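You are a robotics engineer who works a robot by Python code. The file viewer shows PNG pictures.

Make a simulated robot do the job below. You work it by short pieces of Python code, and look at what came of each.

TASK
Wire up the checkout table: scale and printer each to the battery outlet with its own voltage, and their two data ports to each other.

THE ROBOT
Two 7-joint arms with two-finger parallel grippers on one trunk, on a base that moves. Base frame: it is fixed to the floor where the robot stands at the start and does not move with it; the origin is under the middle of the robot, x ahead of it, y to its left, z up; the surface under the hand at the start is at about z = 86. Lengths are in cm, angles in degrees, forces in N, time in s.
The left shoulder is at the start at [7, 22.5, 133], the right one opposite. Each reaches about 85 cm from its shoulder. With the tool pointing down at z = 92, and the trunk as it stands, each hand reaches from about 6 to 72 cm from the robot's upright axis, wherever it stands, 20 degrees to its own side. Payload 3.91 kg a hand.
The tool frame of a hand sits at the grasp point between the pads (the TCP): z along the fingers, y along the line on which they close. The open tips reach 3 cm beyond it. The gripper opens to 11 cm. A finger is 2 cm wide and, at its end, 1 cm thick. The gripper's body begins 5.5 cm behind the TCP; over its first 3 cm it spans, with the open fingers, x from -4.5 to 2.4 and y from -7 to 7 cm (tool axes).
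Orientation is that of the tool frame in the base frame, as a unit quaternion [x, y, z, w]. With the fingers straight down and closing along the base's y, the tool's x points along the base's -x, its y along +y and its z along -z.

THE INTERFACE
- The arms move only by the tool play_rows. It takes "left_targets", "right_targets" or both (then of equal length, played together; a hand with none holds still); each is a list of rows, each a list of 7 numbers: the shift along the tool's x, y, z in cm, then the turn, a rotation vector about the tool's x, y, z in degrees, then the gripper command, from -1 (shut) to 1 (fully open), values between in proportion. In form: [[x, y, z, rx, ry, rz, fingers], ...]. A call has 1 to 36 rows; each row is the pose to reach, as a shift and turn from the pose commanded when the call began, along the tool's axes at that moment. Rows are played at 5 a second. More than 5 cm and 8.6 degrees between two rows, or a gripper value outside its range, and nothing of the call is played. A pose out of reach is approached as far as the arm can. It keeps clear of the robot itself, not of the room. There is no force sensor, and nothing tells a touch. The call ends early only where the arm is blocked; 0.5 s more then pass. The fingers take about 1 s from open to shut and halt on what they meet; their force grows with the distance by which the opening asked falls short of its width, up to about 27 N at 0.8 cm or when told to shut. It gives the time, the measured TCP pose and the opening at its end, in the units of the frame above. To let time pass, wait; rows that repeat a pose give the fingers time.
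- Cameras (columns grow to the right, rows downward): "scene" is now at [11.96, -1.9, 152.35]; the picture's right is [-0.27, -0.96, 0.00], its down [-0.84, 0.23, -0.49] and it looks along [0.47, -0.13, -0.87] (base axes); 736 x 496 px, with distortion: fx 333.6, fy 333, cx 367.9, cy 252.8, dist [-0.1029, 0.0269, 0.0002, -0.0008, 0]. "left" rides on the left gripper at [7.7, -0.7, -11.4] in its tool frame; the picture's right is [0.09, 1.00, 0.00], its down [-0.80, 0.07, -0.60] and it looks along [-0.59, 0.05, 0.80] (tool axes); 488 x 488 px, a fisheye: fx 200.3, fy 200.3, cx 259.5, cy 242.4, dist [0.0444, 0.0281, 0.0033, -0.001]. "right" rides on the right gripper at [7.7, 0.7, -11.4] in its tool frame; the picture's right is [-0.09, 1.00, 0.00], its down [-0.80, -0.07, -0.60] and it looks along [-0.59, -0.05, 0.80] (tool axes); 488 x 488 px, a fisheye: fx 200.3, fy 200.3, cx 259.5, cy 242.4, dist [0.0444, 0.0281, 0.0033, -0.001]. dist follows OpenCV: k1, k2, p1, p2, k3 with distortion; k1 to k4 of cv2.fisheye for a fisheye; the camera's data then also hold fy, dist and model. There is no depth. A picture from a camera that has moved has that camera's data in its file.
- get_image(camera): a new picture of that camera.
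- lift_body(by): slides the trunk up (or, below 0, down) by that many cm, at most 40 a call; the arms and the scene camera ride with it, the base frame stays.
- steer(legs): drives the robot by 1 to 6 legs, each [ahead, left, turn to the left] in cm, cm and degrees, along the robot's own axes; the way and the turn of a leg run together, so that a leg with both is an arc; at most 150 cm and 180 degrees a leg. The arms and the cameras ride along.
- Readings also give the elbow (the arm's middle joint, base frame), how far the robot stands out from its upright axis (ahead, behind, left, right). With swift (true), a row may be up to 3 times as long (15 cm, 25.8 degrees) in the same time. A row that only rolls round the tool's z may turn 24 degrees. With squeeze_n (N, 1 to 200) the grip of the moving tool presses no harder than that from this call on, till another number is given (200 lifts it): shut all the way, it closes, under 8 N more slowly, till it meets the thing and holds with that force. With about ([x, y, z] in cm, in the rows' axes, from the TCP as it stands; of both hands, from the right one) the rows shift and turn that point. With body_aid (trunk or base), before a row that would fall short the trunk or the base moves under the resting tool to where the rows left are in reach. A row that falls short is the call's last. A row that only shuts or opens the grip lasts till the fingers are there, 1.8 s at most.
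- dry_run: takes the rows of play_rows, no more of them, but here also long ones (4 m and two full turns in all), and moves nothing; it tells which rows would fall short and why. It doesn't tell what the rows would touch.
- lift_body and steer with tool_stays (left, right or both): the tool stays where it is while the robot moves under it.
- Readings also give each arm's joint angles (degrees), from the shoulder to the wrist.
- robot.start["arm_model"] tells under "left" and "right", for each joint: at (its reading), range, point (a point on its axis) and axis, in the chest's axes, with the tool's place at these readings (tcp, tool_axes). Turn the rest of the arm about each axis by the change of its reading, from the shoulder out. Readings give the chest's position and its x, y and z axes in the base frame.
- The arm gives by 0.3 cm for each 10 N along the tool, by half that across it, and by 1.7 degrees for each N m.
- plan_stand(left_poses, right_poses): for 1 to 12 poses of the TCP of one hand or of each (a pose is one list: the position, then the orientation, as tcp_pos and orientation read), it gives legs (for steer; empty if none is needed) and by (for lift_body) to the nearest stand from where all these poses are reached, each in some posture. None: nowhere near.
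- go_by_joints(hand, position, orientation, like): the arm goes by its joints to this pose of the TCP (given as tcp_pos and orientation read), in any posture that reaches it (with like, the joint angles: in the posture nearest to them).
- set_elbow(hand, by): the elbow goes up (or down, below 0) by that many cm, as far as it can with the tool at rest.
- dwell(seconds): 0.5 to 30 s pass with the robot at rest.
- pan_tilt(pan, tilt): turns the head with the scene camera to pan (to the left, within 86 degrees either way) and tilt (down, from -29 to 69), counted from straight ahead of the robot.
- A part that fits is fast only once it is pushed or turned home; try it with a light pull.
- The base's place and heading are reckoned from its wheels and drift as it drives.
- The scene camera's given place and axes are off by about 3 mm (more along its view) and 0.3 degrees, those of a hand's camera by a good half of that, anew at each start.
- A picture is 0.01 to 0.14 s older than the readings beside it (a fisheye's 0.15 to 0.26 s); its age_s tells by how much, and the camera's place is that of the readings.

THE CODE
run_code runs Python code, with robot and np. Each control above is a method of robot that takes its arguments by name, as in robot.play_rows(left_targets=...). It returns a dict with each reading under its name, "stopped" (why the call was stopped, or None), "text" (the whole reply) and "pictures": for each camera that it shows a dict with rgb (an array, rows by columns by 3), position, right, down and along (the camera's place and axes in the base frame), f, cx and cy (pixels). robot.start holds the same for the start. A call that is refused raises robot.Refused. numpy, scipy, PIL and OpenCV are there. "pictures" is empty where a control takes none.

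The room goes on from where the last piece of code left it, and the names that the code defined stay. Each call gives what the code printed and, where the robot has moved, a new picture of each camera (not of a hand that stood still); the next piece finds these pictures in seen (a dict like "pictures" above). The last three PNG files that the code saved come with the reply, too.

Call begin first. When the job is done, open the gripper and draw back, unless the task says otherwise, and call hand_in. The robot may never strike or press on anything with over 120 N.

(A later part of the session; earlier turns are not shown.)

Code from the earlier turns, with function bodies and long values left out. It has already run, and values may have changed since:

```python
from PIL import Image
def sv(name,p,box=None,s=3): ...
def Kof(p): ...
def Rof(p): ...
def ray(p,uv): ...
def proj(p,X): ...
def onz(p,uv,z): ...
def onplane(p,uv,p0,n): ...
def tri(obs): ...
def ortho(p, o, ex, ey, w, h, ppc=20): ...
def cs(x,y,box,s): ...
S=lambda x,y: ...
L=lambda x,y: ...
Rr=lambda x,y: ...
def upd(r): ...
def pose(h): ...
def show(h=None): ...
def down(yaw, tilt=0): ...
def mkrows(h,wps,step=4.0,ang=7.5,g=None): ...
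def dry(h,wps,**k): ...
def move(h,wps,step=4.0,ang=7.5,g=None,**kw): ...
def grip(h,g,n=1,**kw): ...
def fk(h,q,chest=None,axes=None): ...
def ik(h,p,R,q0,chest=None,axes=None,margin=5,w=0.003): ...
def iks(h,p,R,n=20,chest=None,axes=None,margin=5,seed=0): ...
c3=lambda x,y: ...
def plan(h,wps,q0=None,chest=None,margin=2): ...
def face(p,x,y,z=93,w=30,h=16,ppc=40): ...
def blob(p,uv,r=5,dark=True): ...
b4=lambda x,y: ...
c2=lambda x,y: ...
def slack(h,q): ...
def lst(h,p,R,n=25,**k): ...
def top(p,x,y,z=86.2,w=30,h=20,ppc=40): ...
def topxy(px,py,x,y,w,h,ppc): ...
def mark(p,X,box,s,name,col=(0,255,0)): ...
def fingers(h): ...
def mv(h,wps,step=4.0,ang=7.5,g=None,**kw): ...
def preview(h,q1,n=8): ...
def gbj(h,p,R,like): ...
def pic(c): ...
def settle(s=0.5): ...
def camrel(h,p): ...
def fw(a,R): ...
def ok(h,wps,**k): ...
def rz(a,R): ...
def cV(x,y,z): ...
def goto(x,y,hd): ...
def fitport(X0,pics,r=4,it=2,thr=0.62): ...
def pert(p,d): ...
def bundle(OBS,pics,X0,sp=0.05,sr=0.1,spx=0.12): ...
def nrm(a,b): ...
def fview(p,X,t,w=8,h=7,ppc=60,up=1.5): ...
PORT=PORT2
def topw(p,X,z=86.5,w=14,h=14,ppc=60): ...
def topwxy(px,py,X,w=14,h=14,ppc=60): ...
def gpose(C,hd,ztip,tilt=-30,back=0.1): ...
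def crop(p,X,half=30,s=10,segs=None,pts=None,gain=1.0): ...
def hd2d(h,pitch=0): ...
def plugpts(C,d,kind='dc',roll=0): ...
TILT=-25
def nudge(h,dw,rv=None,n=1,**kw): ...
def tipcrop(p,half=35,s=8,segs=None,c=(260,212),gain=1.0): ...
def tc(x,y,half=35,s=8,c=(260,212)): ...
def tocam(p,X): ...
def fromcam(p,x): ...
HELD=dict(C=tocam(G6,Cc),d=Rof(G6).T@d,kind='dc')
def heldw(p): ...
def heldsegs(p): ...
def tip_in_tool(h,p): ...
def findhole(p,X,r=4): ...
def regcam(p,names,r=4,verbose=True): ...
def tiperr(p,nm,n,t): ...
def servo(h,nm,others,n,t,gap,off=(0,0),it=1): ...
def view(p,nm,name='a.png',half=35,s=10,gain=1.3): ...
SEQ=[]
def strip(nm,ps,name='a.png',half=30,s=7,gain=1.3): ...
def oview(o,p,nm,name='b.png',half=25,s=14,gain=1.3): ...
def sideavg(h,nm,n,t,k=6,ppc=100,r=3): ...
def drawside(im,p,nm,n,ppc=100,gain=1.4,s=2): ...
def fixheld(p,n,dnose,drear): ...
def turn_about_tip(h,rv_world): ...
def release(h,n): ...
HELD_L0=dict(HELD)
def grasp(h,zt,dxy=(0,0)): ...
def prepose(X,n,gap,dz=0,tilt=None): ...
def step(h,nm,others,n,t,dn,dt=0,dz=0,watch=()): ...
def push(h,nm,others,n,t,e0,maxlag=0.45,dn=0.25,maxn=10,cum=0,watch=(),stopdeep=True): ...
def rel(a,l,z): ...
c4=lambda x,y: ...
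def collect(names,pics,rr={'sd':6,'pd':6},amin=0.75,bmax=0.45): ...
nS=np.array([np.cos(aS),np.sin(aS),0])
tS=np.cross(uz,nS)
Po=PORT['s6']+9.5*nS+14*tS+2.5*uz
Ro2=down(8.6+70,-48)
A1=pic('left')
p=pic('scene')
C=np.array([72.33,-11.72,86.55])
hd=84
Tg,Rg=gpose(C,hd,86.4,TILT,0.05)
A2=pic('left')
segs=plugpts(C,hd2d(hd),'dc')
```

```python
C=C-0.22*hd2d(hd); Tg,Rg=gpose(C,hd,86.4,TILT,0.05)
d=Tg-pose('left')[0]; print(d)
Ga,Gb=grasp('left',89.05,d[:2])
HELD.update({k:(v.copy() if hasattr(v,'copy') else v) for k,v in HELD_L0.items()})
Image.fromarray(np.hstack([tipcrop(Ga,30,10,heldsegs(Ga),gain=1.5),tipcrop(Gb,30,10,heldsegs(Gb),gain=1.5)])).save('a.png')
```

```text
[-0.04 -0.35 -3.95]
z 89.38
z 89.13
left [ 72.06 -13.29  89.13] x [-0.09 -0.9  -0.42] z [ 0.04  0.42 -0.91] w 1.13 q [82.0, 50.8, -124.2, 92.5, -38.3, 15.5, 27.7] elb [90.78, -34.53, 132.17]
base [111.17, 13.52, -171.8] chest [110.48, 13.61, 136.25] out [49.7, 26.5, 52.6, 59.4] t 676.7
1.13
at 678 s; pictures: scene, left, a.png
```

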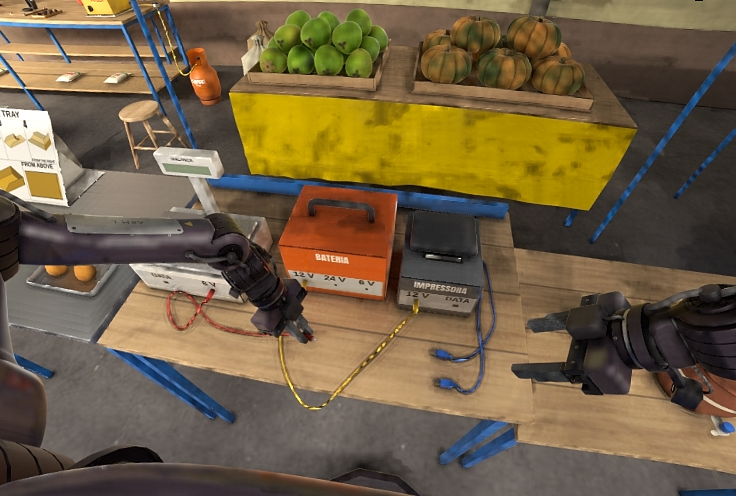

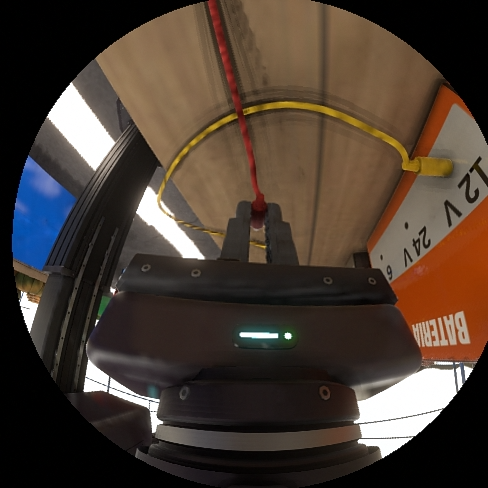

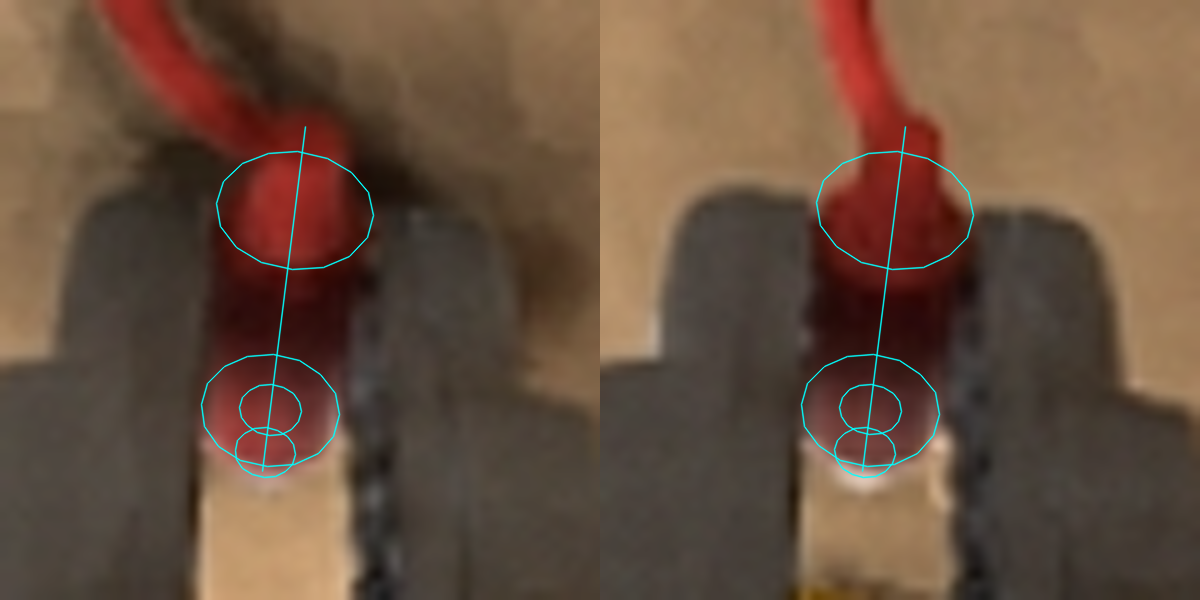

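```python
HELD['C']=HELD['C']+0.2*HELD['d']
mv('left',[((70,-10,96),down(-45,-25)),((69,-7,97),down(8.6,-25))],step=2,ang=6); settle(); show('left')
B1=pic('left'); sv('l.png',B1,(60,40,460,300),3)
print({k:proj(B1,PORT[k]) for k in('b6','b24','pd')})
```

```text
left [69.01 -7.05 96.84] x [ 0.89  0.13 -0.43] z [-0.42 -0.06 -0.9 ] w 1.13 q [77.4, 44.6, -106.0, 115.6, -59.4, -42.0, 153.4] elb [88.39, -32.22, 130.69]
base [111.17, 13.52, -171.8] chest [110.45, 13.68, 135.92] out [46.6, 26.5, 49.2, 59.5] t 683.6
{'b6': array([214.73, 235.95]), 'b24': array([269.54, 239.29]), 'pd': array([ 87.22, 224.87])}
at 684 s; pictures: scene, left, l.png
```

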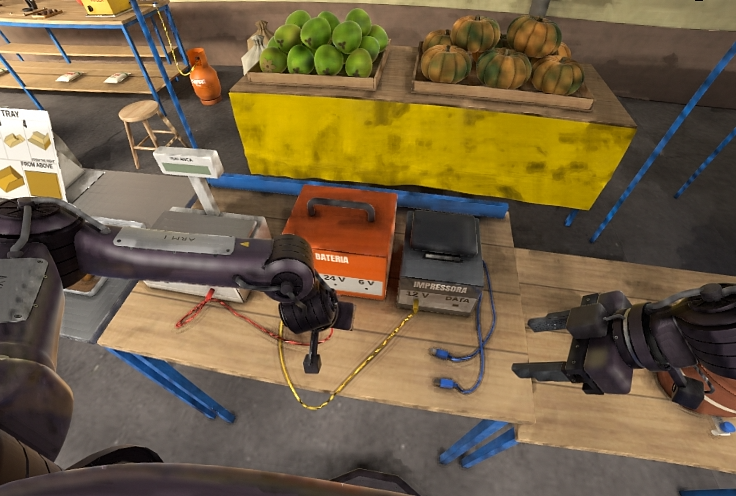

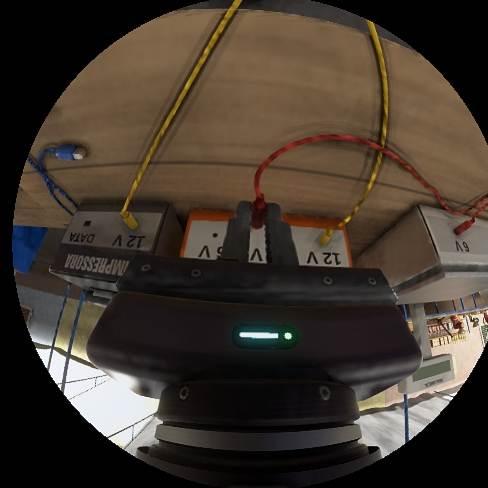

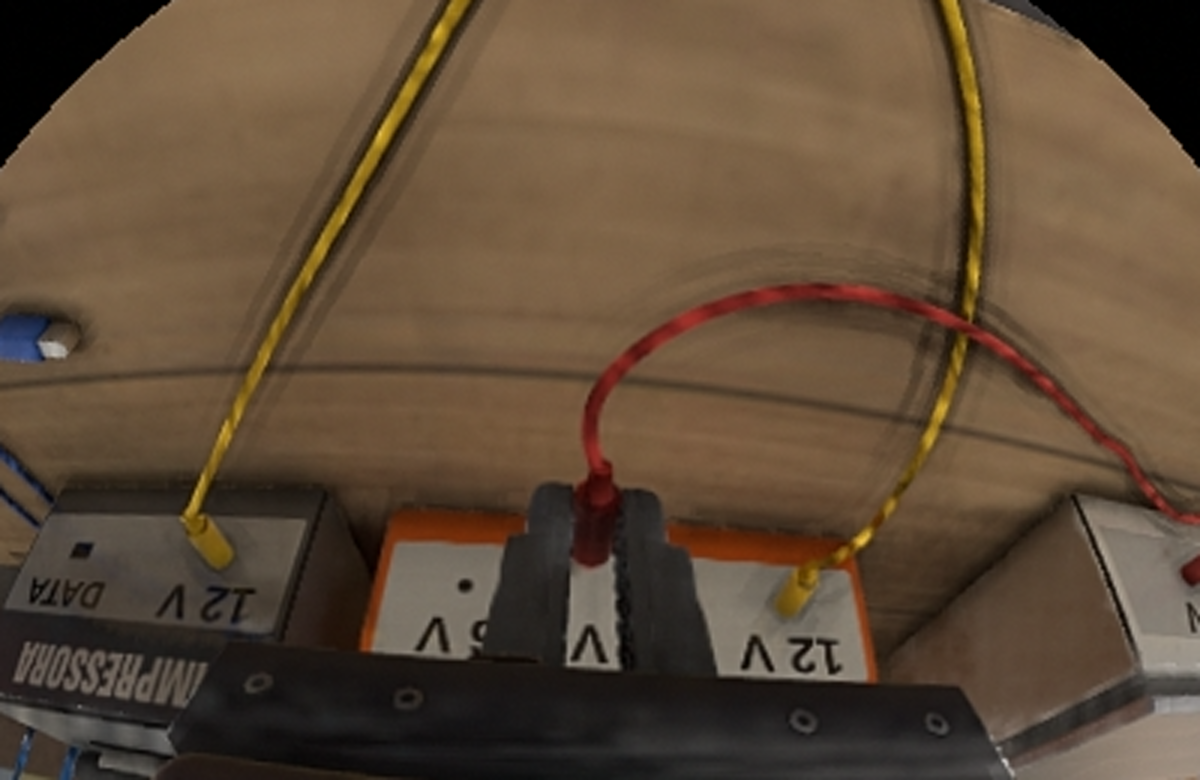

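```python
BP=[B1]
for P_ in [(65,-7.5,97.5),(65,-13,96),(64,-6,96),(63,2.5,96),(63,-2.5,99.5)]:
    mv('left',[(P_,down(8.6,-25))],step=2,ang=5); settle(); BP.append(pic('left'))
p=pic('scene'); sv('s.png',p,(130,240,430,420),4)
for q in BP:
    print([ (k,np.round(findhole(q,PORT[k],4)[0]-proj(q,PORT[k]),1),np.round(findhole(q,PORT[k],4)[1],2)) for k in ('b6','b24','pd')])
```

```text
[('b6', array([-0.1, -1.2]), array([0.97, 0.09])), ('b24', array([-1.4,  0.8]), array([0.29, 0.2 ])), ('pd', array([-0.4, -1.8]), array([0.85, 0.12]))]
[('b6', array([-0.8, -1.3]), array([0.97, 0.11])), ('b24', array([-2.8,  3. ]), array([0.61, 0.61])), ('pd', array([-0.9, -2.6]), array([0.84, 0.16]))]
[('b6', array([ 0.4, -1.3]), array([0.97, 0.12])), ('b24', array([ 2.2, -0.6]), array([0.41, 0.15])), ('pd', array([-0.7, -2.2]), array([0.91, 0.24]))]
[('b6', array([ 1.4, -0. ]), array([0.37, 0.12])), ('b24', array([-2.9,  0.1]), array([0.42, 0.15])), ('pd', array([-0.6, -2.2]), array([0.73, 0.14]))]
[('b6', array([ 0.7, -1. ]), array([0.96, 0.11])), ('b24', array([ 0.7, -1. ]), array([0.95, 0.12])), ('pd', array([ 1.1, -2.2]), array([0.36, 0.16]))]
[('b6', array([2.2, 2.9]), array([0.52, 0.52])), ('b24', array([ 0.1, -0.8]), array([0.95, 0.09])), ('pd', array([ 0.3, -2.6]), array([0.65, 0.17]))]
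at 693 s; pictures: scene, left, s.png
```

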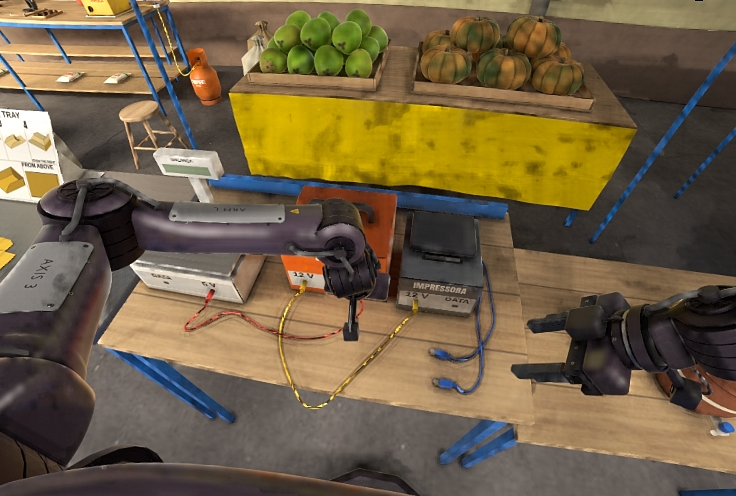

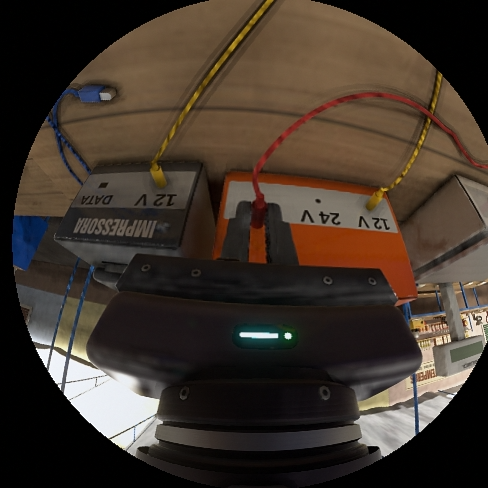

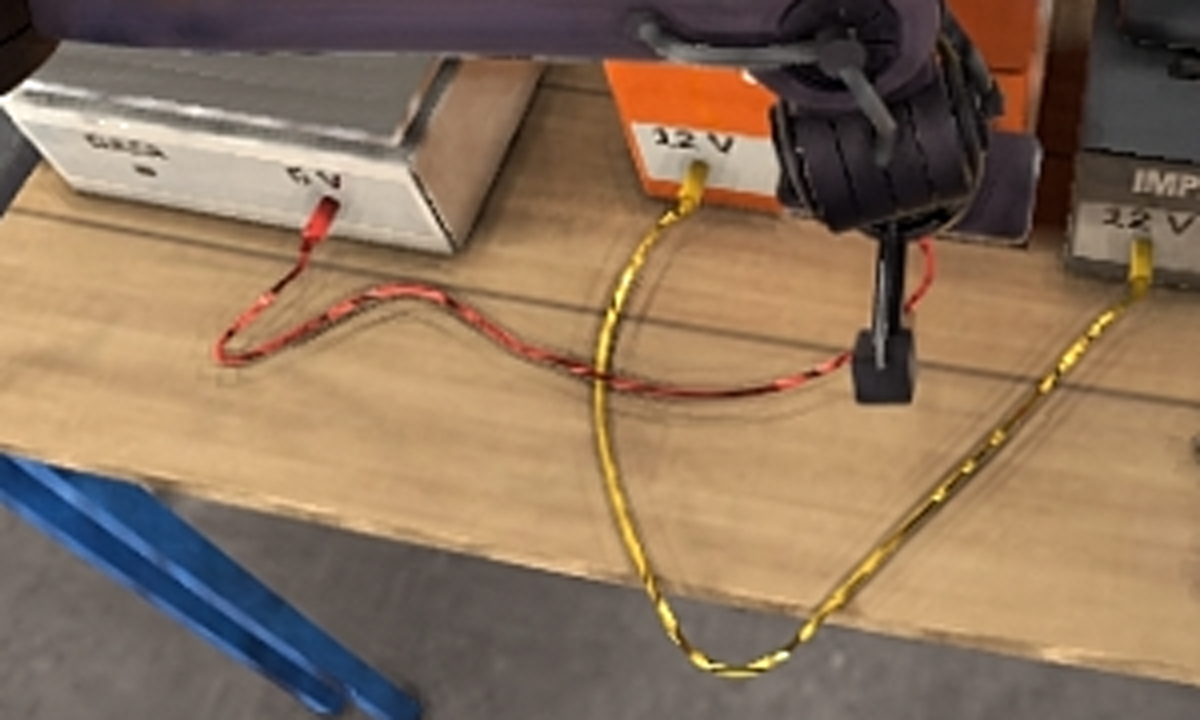

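```python
TT,TD=tip_in_tool('left',BP[-1]); print(TT,TD)
for gap,dz,dt in [(4,1,4.5),(4,0,0),(2.5,0,0)]:
    P_,R_=prepose(PORT['b6']+tS*dt,nS,gap,dz,tilt=-24)
    mv('left',[(P_,R_)],step=2,ang=5); settle(); BP.append(pic('left'))
PORT['pd']=PORT['pd']+[0.5,0,0]
OBS=collect(['b6','b24','pd'],BP,rr={'pd':5,'b6':4,'b24':4},amin=0.7)
Xs,Qs=bundle(OBS,BP,PORT); print(Xs); PORT.update(Xs)
nb,tb=nrm(PORT['b24'],PORT['b6']); print(np.degrees(np.arctan2(nb[1],nb[0])), np.linalg.norm(PORT['b24']-PORT['b6']))
q=regcam(BP[-1],['b6','b24','pd']); tiperr(q,'b6',nS,tS); view(q,'b6'); show('left')
```

```text
[-2.24 -0.19  3.95] [-0.92 -0.01  0.39]
b6 5
b24 5
pd 9
rms px 0.020092861195029812
[[-0.02 -0.    0.01 -0.04  0.02  0.01]
 [ 0.   -0.06  0.01  0.    0.02  0.1 ]
 [-0.01  0.03  0.01  0.03  0.02 -0.01]
 [-0.   -0.01 -0.01 -0.02 -0.02  0.02]
 [-0.03  0.06 -0.03  0.03 -0.01 -0.12]
 [-0.01  0.01 -0.02  0.02 -0.01 -0.01]
 [ 0.04 -0.03 -0.04 -0.02 -0.08  0.08]
 [ 0.05 -0.01  0.   -0.01 -0.03 -0.01]
 [-0.02  0.01  0.07  0.04  0.1  -0.03]]
{'b6': array([56.65, -3.32, 90.28]), 'b24': array([ 57.78, -10.73,  90.22]), 'pd': array([54.81, 17.46, 90.38])}
8.7151988933831 7.500983711138445
   b6 [ 0.37 -0.96] 0.96 0.11 True
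   b24 [ 0.33 -0.88] 0.98 0.14 True
   pd [ 0.5  -0.79] 0.78 0.16 True
gap 2.56  side 0.15  up 0.21 | yaw 0.2 pitch 0.8
left [62.7  -2.56 93.26] x [ 0.9   0.14 -0.41] z [-0.4  -0.06 -0.91] w 1.13 q [74.2, 30.2, -104.9, 96.2, -55.7, -37.3, 149.4] elb [83.74, -26.76, 128.23]
base [111.17, 13.52, -171.8] chest [110.47, 13.6, 136.2] out [52.2, 26.5, 43.0, 59.5] t 697.5
at 697 s; pictures: scene, left, a.png
```

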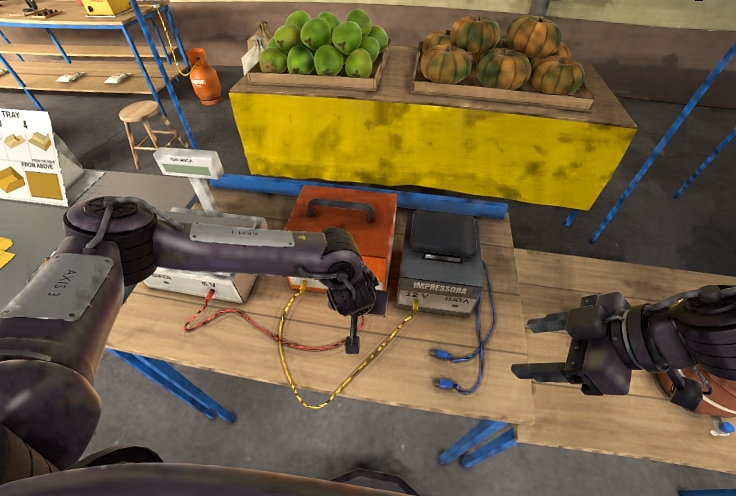

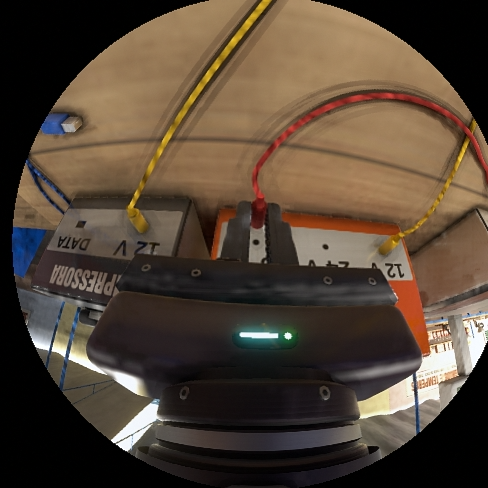

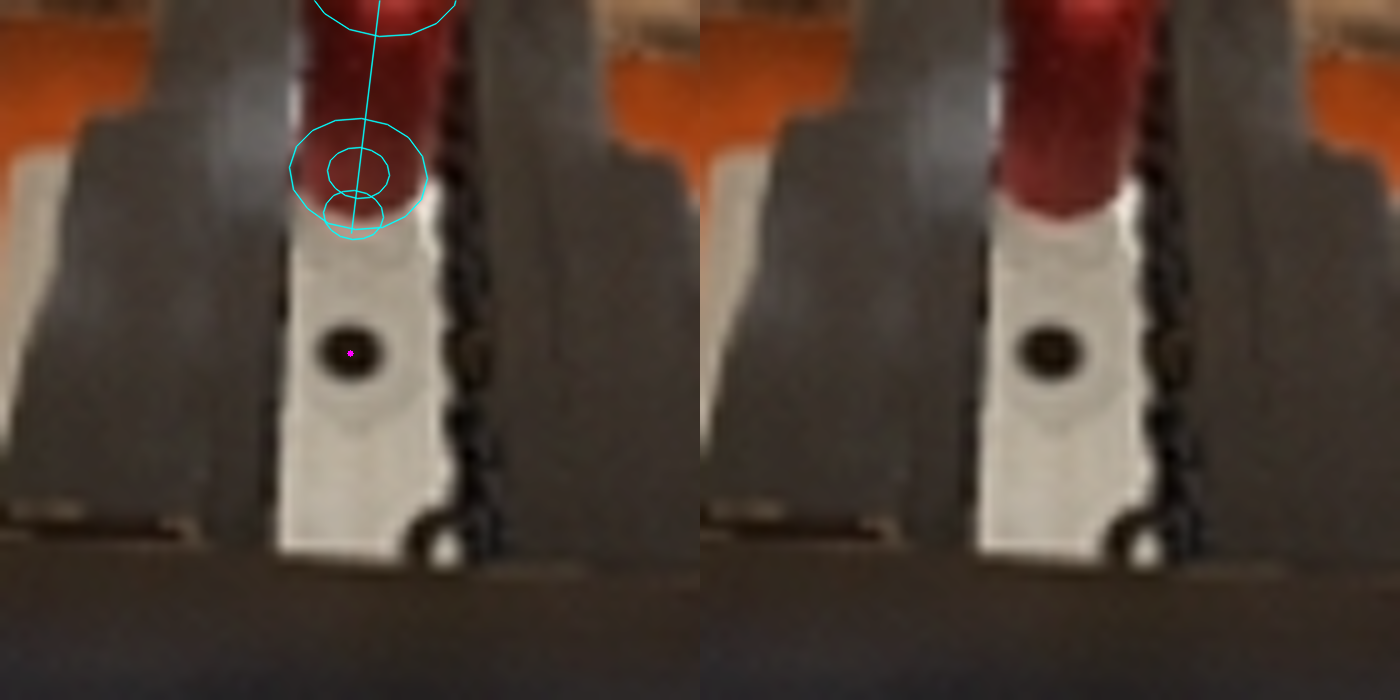

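```python
oth=['b24','pd']
q,e=servo('left','b6',oth,nS,tS,1.0,off=(0,0.03))
q,e=servo('left','b6',oth,nS,tS,0.45,off=(0,0.03))
view(q,'b6','b.png')
if abs(e[1])>0.06 or abs(e[2]-0.03)>0.06:
    q,e=step('left','b6',oth,nS,tS,0.1,-e[1],0.03-e[2])
SEQ.clear(); e0=e
if abs(e[1])<0.09 and abs(e[2]-0.03)<0.09:
    cum=push('left','b6',oth,nS,tS,e0,maxlag=0.42,dn=0.25,maxn=7); strip('b6',SEQ[-3:])
```

```text
b6 [ 0.37 -0.96] 0.96 0.11 True
   b24 [ 0.33 -0.88] 0.97 0.14 True
   pd [ 0.48 -0.83] 0.77 0.16 True
gap 2.56  side 0.15  up 0.21 | yaw 0.2 pitch 0.8
   b6 [0.01 0.28] 0.73 0.12 True
   b24 [-0.37  0.27] 0.98 0.16 True
   pd [0.95 0.34] 0.81 0.15 True
gap 0.91  side -0.04  up 0.06 | yaw 0.2 pitch 0.7
   b6 [0.02 0.27] 0.75 0.13 True
   b24 [-0.37  0.27] 0.97 0.17 True
   pd [0.94 0.33] 0.82 0.17 True
gap 0.91  side -0.03  up 0.06 | yaw 0.2 pitch 0.7
   b6 [0.37 0.32] 0.66 0.14 True
   b24 [-0.14  0.38] 0.98 0.16 True
   pd [1.45 0.01] 0.9 0.15 True
gap 0.54  side -0.02  up -0.00 | yaw 0.2 pitch 0.7
gap 0.26  side -0.03  up 0.06 | yaw 0.2 pitch 0.7
     resid {'b24': array([-0.,  0.]), 'pd': array([0.1, 0. ])} [110.47, 13.59, 136.2]
     cum 0.25 lag -0.03 [60.43 -3.07 93.09] 1.13
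gap -0.00  side -0.02  up 0.05 | yaw 0.2 pitch 0.6
     resid {'b24': array([-0. ,  0.1]), 'pd': array([0., 0.])} [110.47, 13.59, 136.2]
     cum 0.50 lag -0.04 [60.13 -3.2  93.1 ] 1.13
gap -0.22  side 0.01  up 0.03 | yaw 0.2 pitch 0.6
     resid {'b24': array([-0.1, -0. ]), 'pd': array([0., 0.])} [110.49, 13.58, 136.2]
     cum 0.75 lag -0.00 [59.91 -3.15 93.08] 1.13
gap -0.36  side -0.00  up 0.04 | yaw 0.3 pitch 0.3
     resid {'b24': array([0., 0.]), 'pd': array([0., 0.])} [110.54, 13.6, 136.2]
     cum 1.00 lag 0.11 [59.83 -3.17 93.16] 1.13
gap -0.49  side 0.01  up 0.04 | yaw 0.3 pitch 0.5
     resid {'b24': array([-0.,  0.]), 'pd': array([ 0., -0.])} [110.57, 13.65, 136.17]
     cum 1.25 lag 0.23 [59.61 -3.23 93.08] 1.13
gap -0.57  side 0.01  up 0.04 | yaw 0.5 pitch 0.3
     resid {'b24': array([0., 0.]), 'pd': array([ 0., -0.])} [110.56, 13.61, 136.2]
     cum 1.50 lag 0.39 [59.61 -3.21 93.1 ] 1.13
gap -0.65  side 0.03  up 0.05 | yaw 0.4 pitch 0.2
     resid {'b24': array([-0.1, -0. ]), 'pd': array([0.1, 0. ])} [110.77, 13.58, 136.08]
     cum 1.75 lag 0.56 [59.47 -3.18 93.  ] 1.13
at 707 s; pictures: scene, left, b.png, a.png
```

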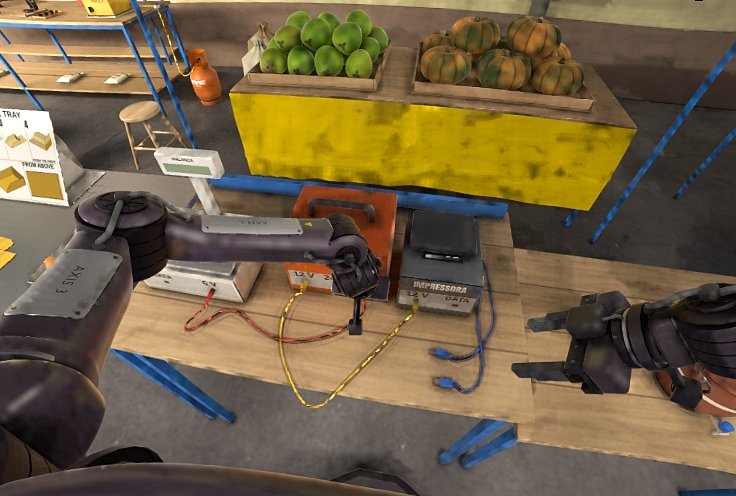

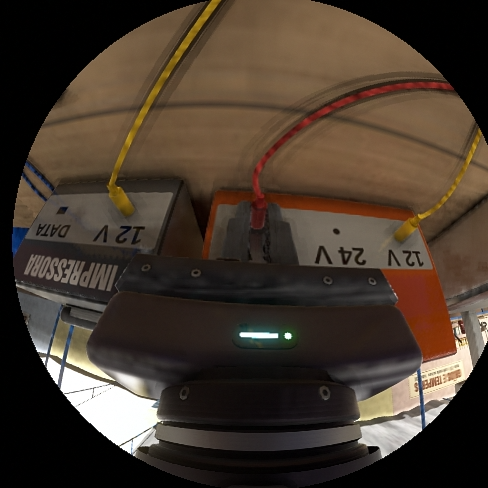

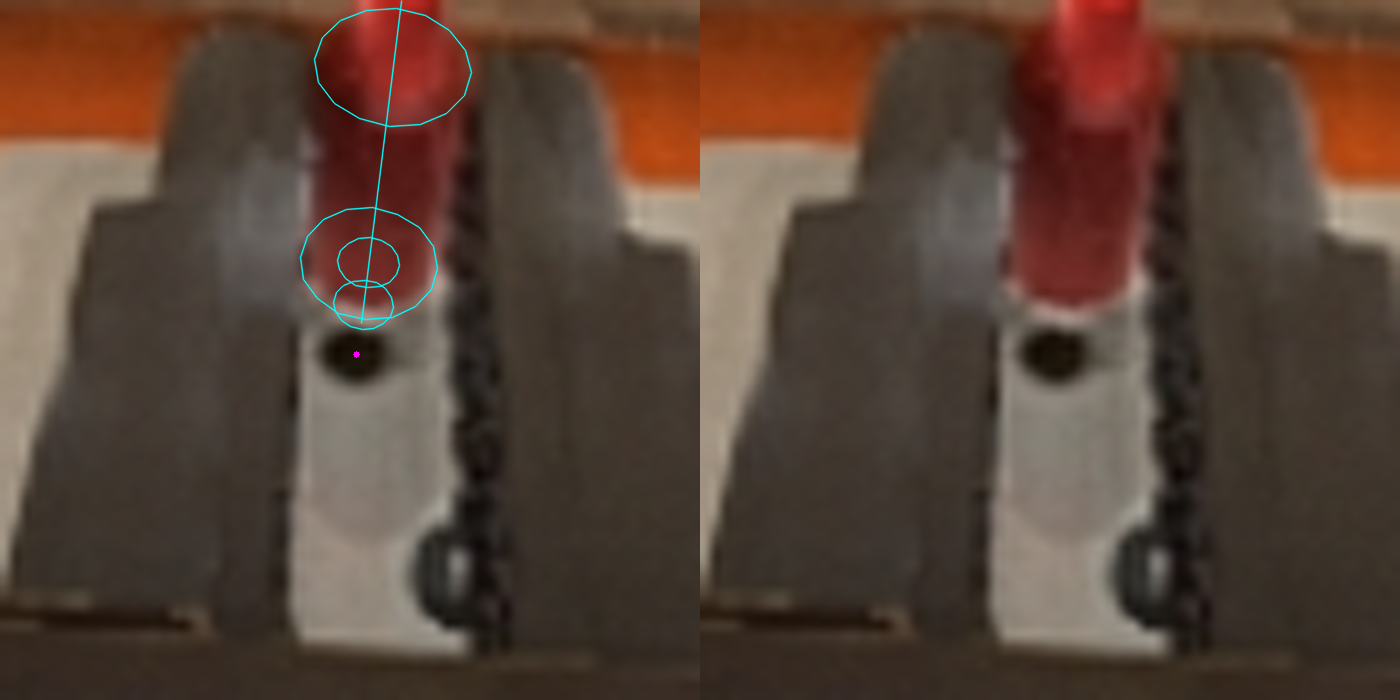

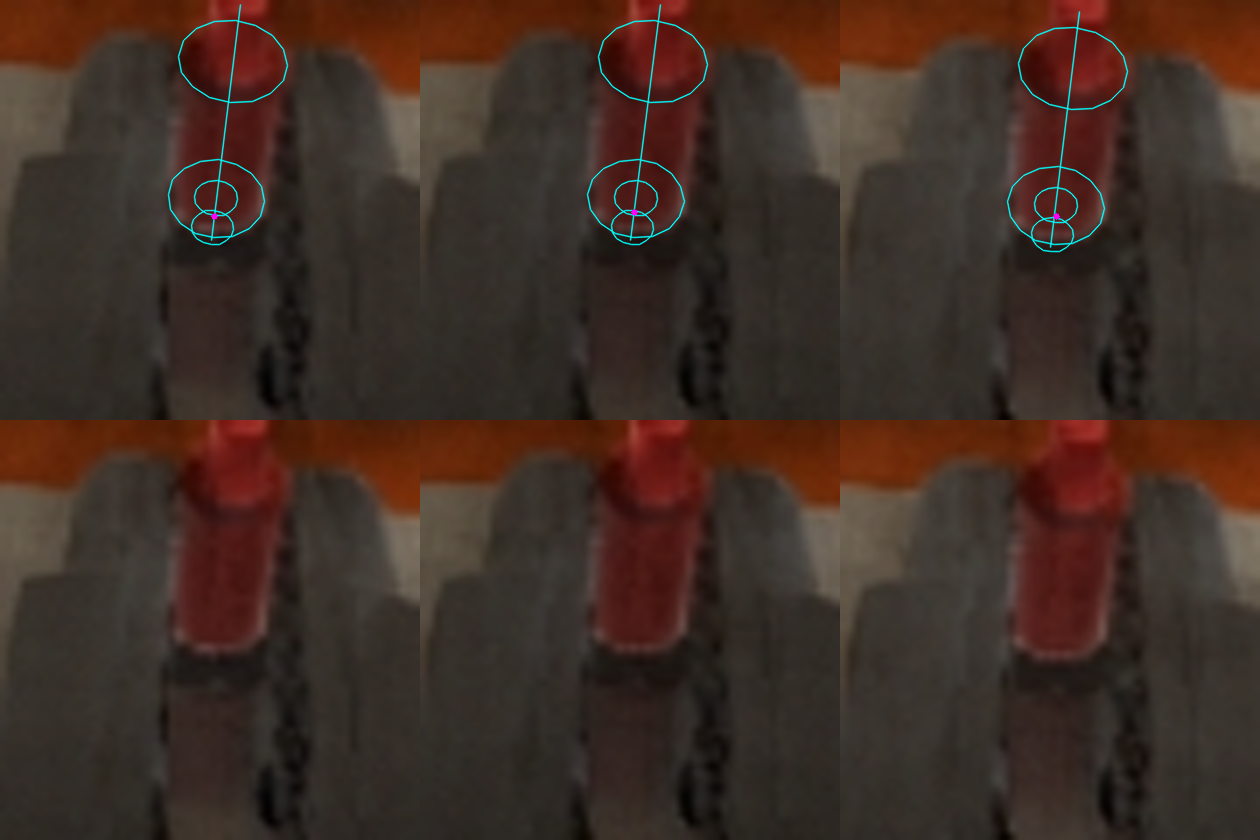

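```python
cum=push('left','b6',oth,nS,tS,e0,maxlag=0.85,dn=0.2,maxn=3,cum=cum,stopdeep=True)
strip('b6',SEQ[-3:])
```

```text
gap -1.01  side 0.00  up 0.01 | yaw 0.5 pitch 0.2
     resid {'b24': array([-0.,  0.]), 'pd': array([ 0.1, -0. ])} [110.67, 13.68, 136.18]
     cum 1.95 lag 0.40 [59.15 -3.2  93.11] 1.13
at 708 s; pictures: scene, left, a.png
```

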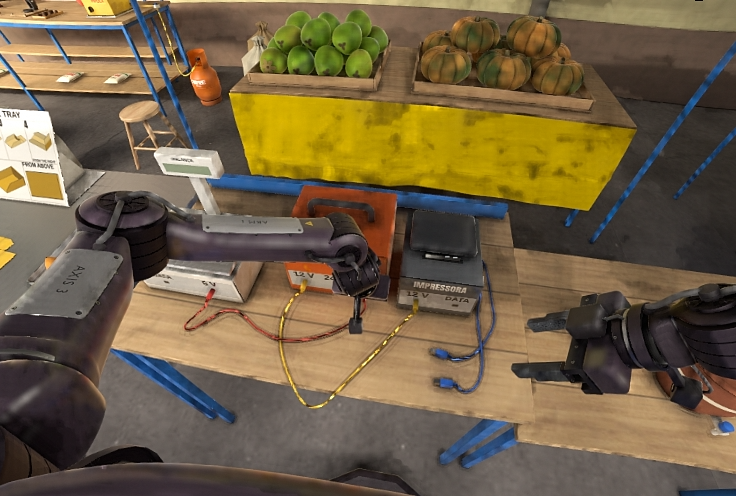

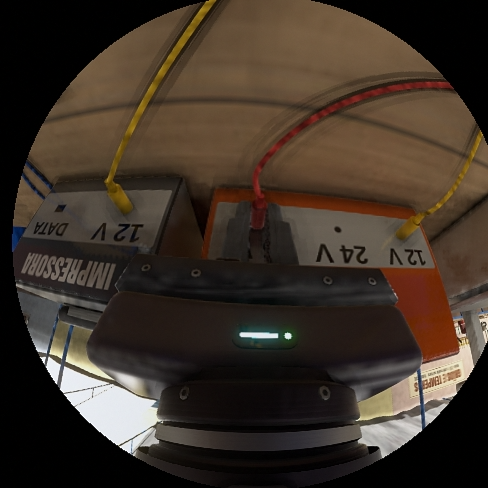

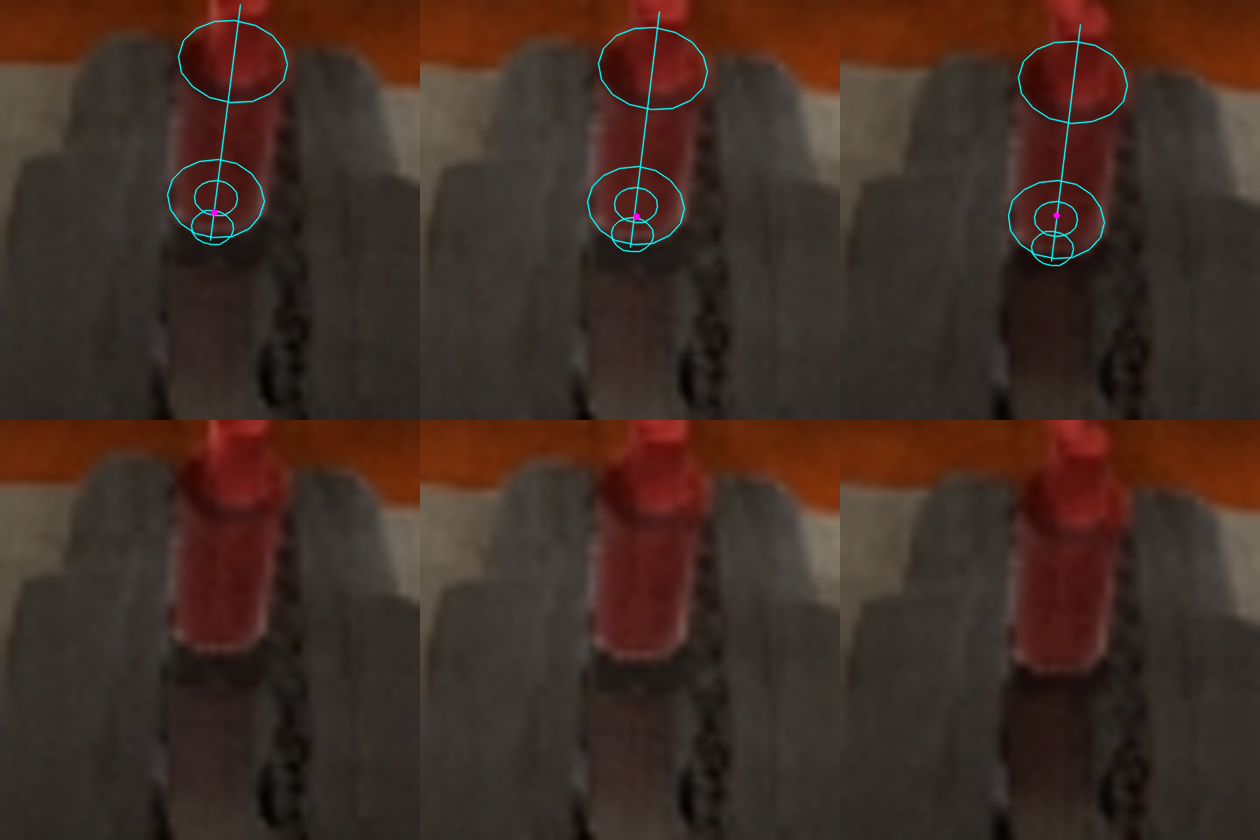

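```python
q,e=step('left','b6',oth,nS,tS,0.2)
q,e=step('left','b6',oth,nS,tS,-0.58)
q,e=step('left','b6',oth,nS,tS,-0.25)
q,e=step('left','b6',oth,nS,tS,0.3)
release('left',nS)
q=pic('left'); 
Image.fromarray(crop(q,PORT['b6'],40,10,gain=1.3)).save('a.png')
# views of the inner blue plug from the left camera
Cb=np.array([64.7,16.3,86.6])
Image.fromarray(np.hstack([crop(k,Cb,30,8,gain=1.3) for k in (BP[4],BP[5],BP[6])])).save('b.png')
```

```text
gap -1.08  side 0.03  up 0.03 | yaw 0.4 pitch 0.1
     resid {'b24': array([-0.,  0.]), 'pd': array([0., 0.])} [110.7, 13.68, 136.18]
gap -1.08  side 0.02  up 0.04 | yaw 0.3 pitch 0.6
     resid {'b24': array([-0.,  0.]), 'pd': array([0., 0.])} [110.43, 13.59, 136.06]
gap -1.07  side 0.02  up 0.04 | yaw 0.2 pitch 1.0
     resid {'b24': array([0., 0.]), 'pd': array([-0.,  0.])} [110.36, 13.6, 136.13]
gap -1.08  side 0.02  up 0.03 | yaw 0.3 pitch 0.9
     resid {'b24': array([-0., -0.]), 'pd': array([0., 0.])} [110.47, 13.62, 136.03]
at 716 s; pictures: scene, left, a.png, b.png
```

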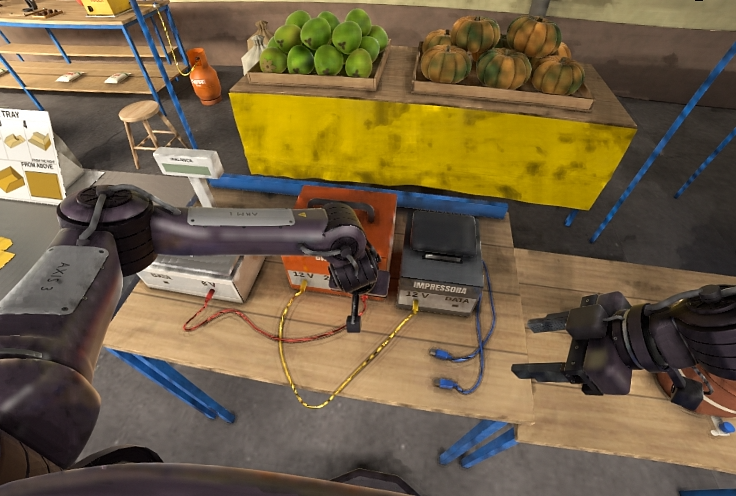

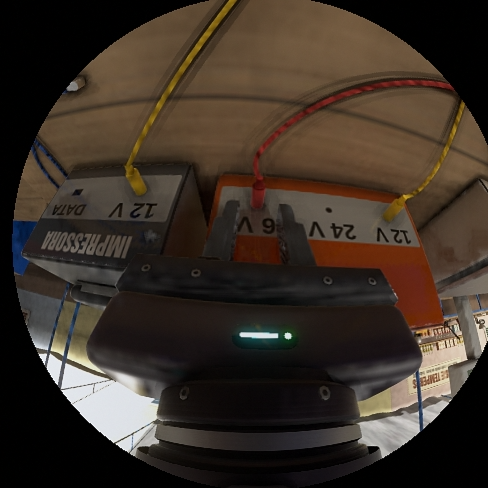

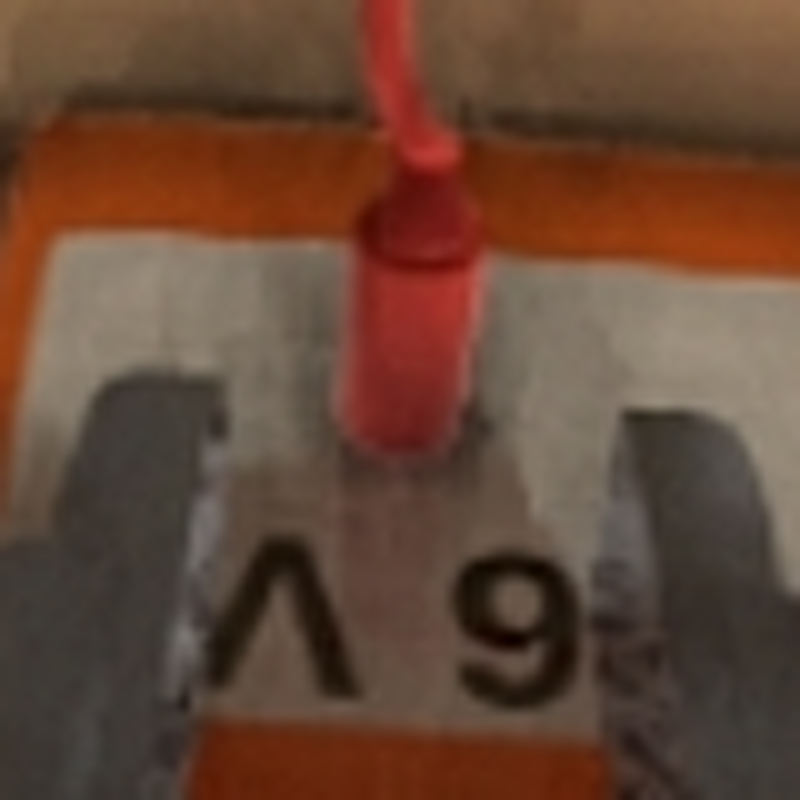

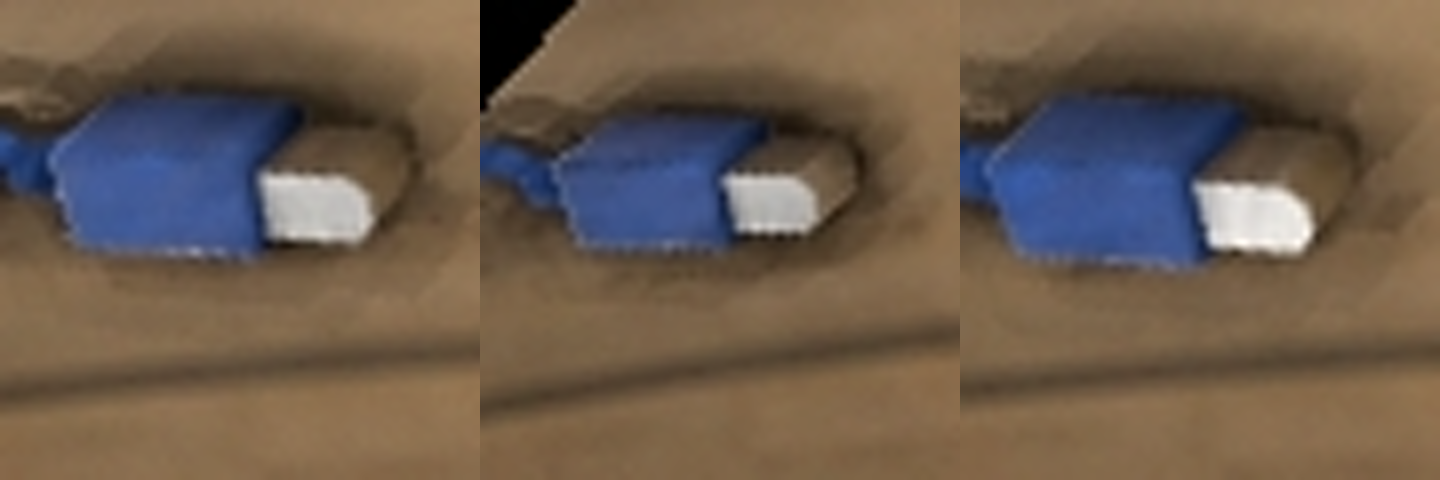

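```python
nudge('right',[3,8,4],n=3)
mv('left',[((66,-2,102),None),((69,6,102),down(-35,-25)),((68,14,100),down(-80,-25))],step=3,ang=7); settle(); show('left')
V1=pic('left')
Image.fromarray(np.hstack([crop(V1,[65,16.5,86.7],30,10,gain=1.3),crop(V1,[71,18.8,86.7],30,10,gain=1.3)])).save('a.png')
```

```text
left [ 67.92  14.02 100.03] x [ 0.16 -0.89 -0.42] z [-0.08  0.41 -0.91] w 3.02 q [84.4, 20.6, -105.9, 99.0, -48.5, -3.3, 77.5] elb [80.02, -22.76, 132.66]
base [111.17, 13.52, -171.8] chest [110.55, 13.68, 135.9] out [48.1, 26.5, 37.7, 58.4] t 724.5
at 724 s; pictures: scene, right, left, a.png
```

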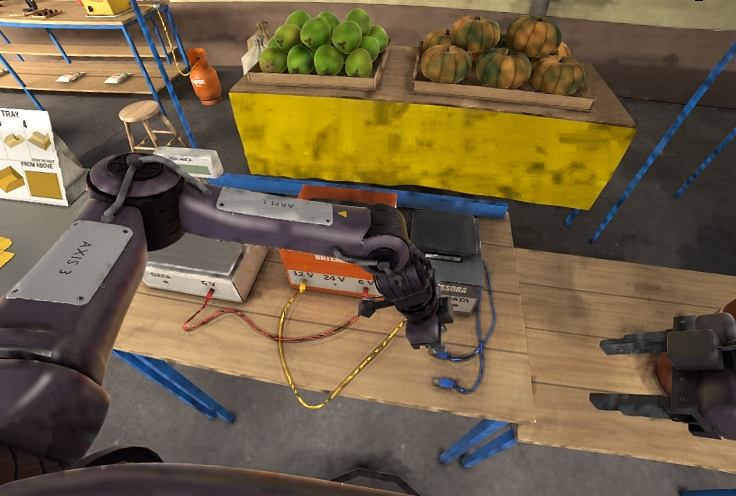

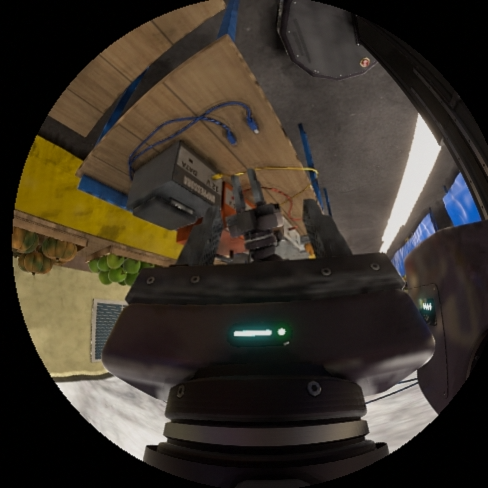

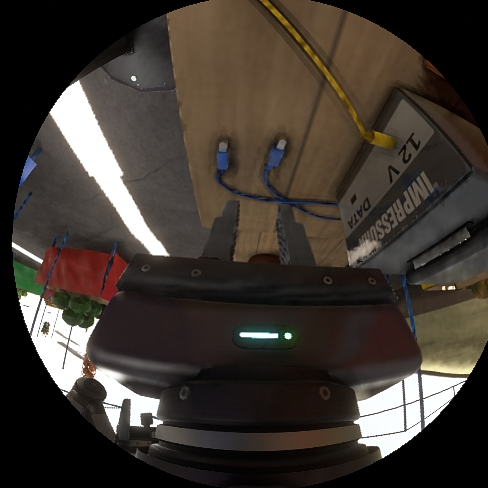

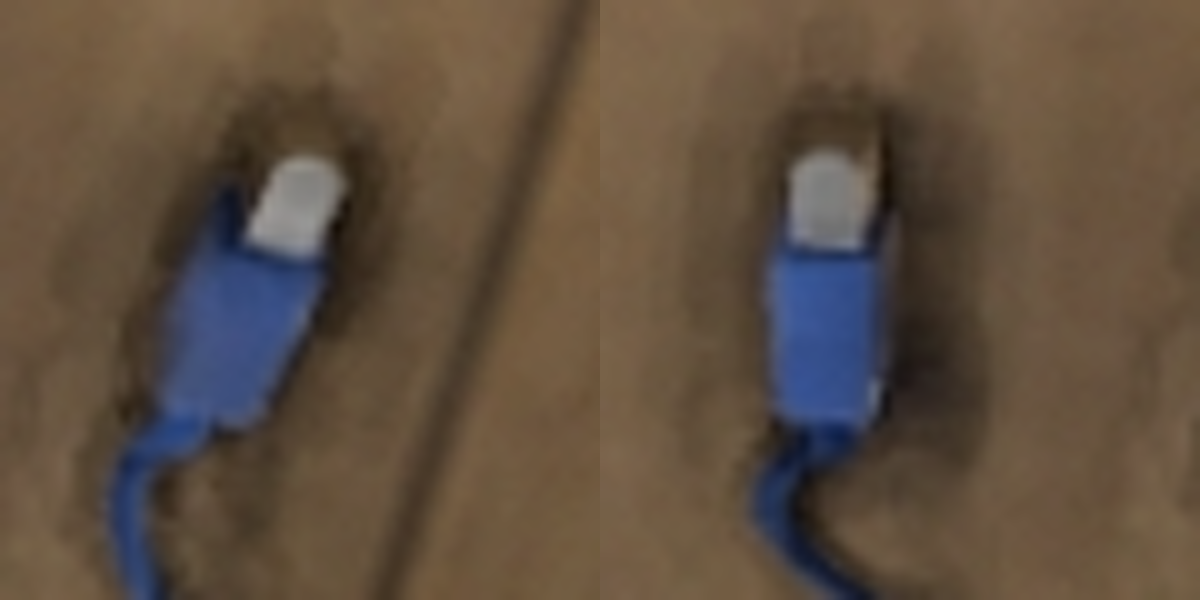

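```python
VV=[V1]
for P_,R_ in [((69,21,93),down(-82,-45)),((68,17,92.5),down(-82,-52)),((69,24,93),down(-82,-25))]:
    mv('left',[(P_,R_)],step=2.5,ang=6); settle(); VV.append(pic('left'))
show('left')
Image.fromarray(np.vstack([np.hstack([crop(v,X,35,7,gain=1.3) for v in VV[1:]]) for X in ([65,16.5,86.7],[71,18.8,86.7])])).save('a.png')
```

```text
left [68.89 24.08 93.06] x [ 0.12 -0.9  -0.42] z [-0.06  0.42 -0.91] w 3.02 q [73.8, 1.7, -108.0, 80.2, -44.2, -7.2, 73.9] elb [78.92, -12.55, 127.14]
base [111.17, 13.52, -171.8] chest [110.47, 13.9, 136.33] out [46.1, 26.5, 28.4, 58.4] t 729.6
at 730 s; pictures: scene, left, a.png
```

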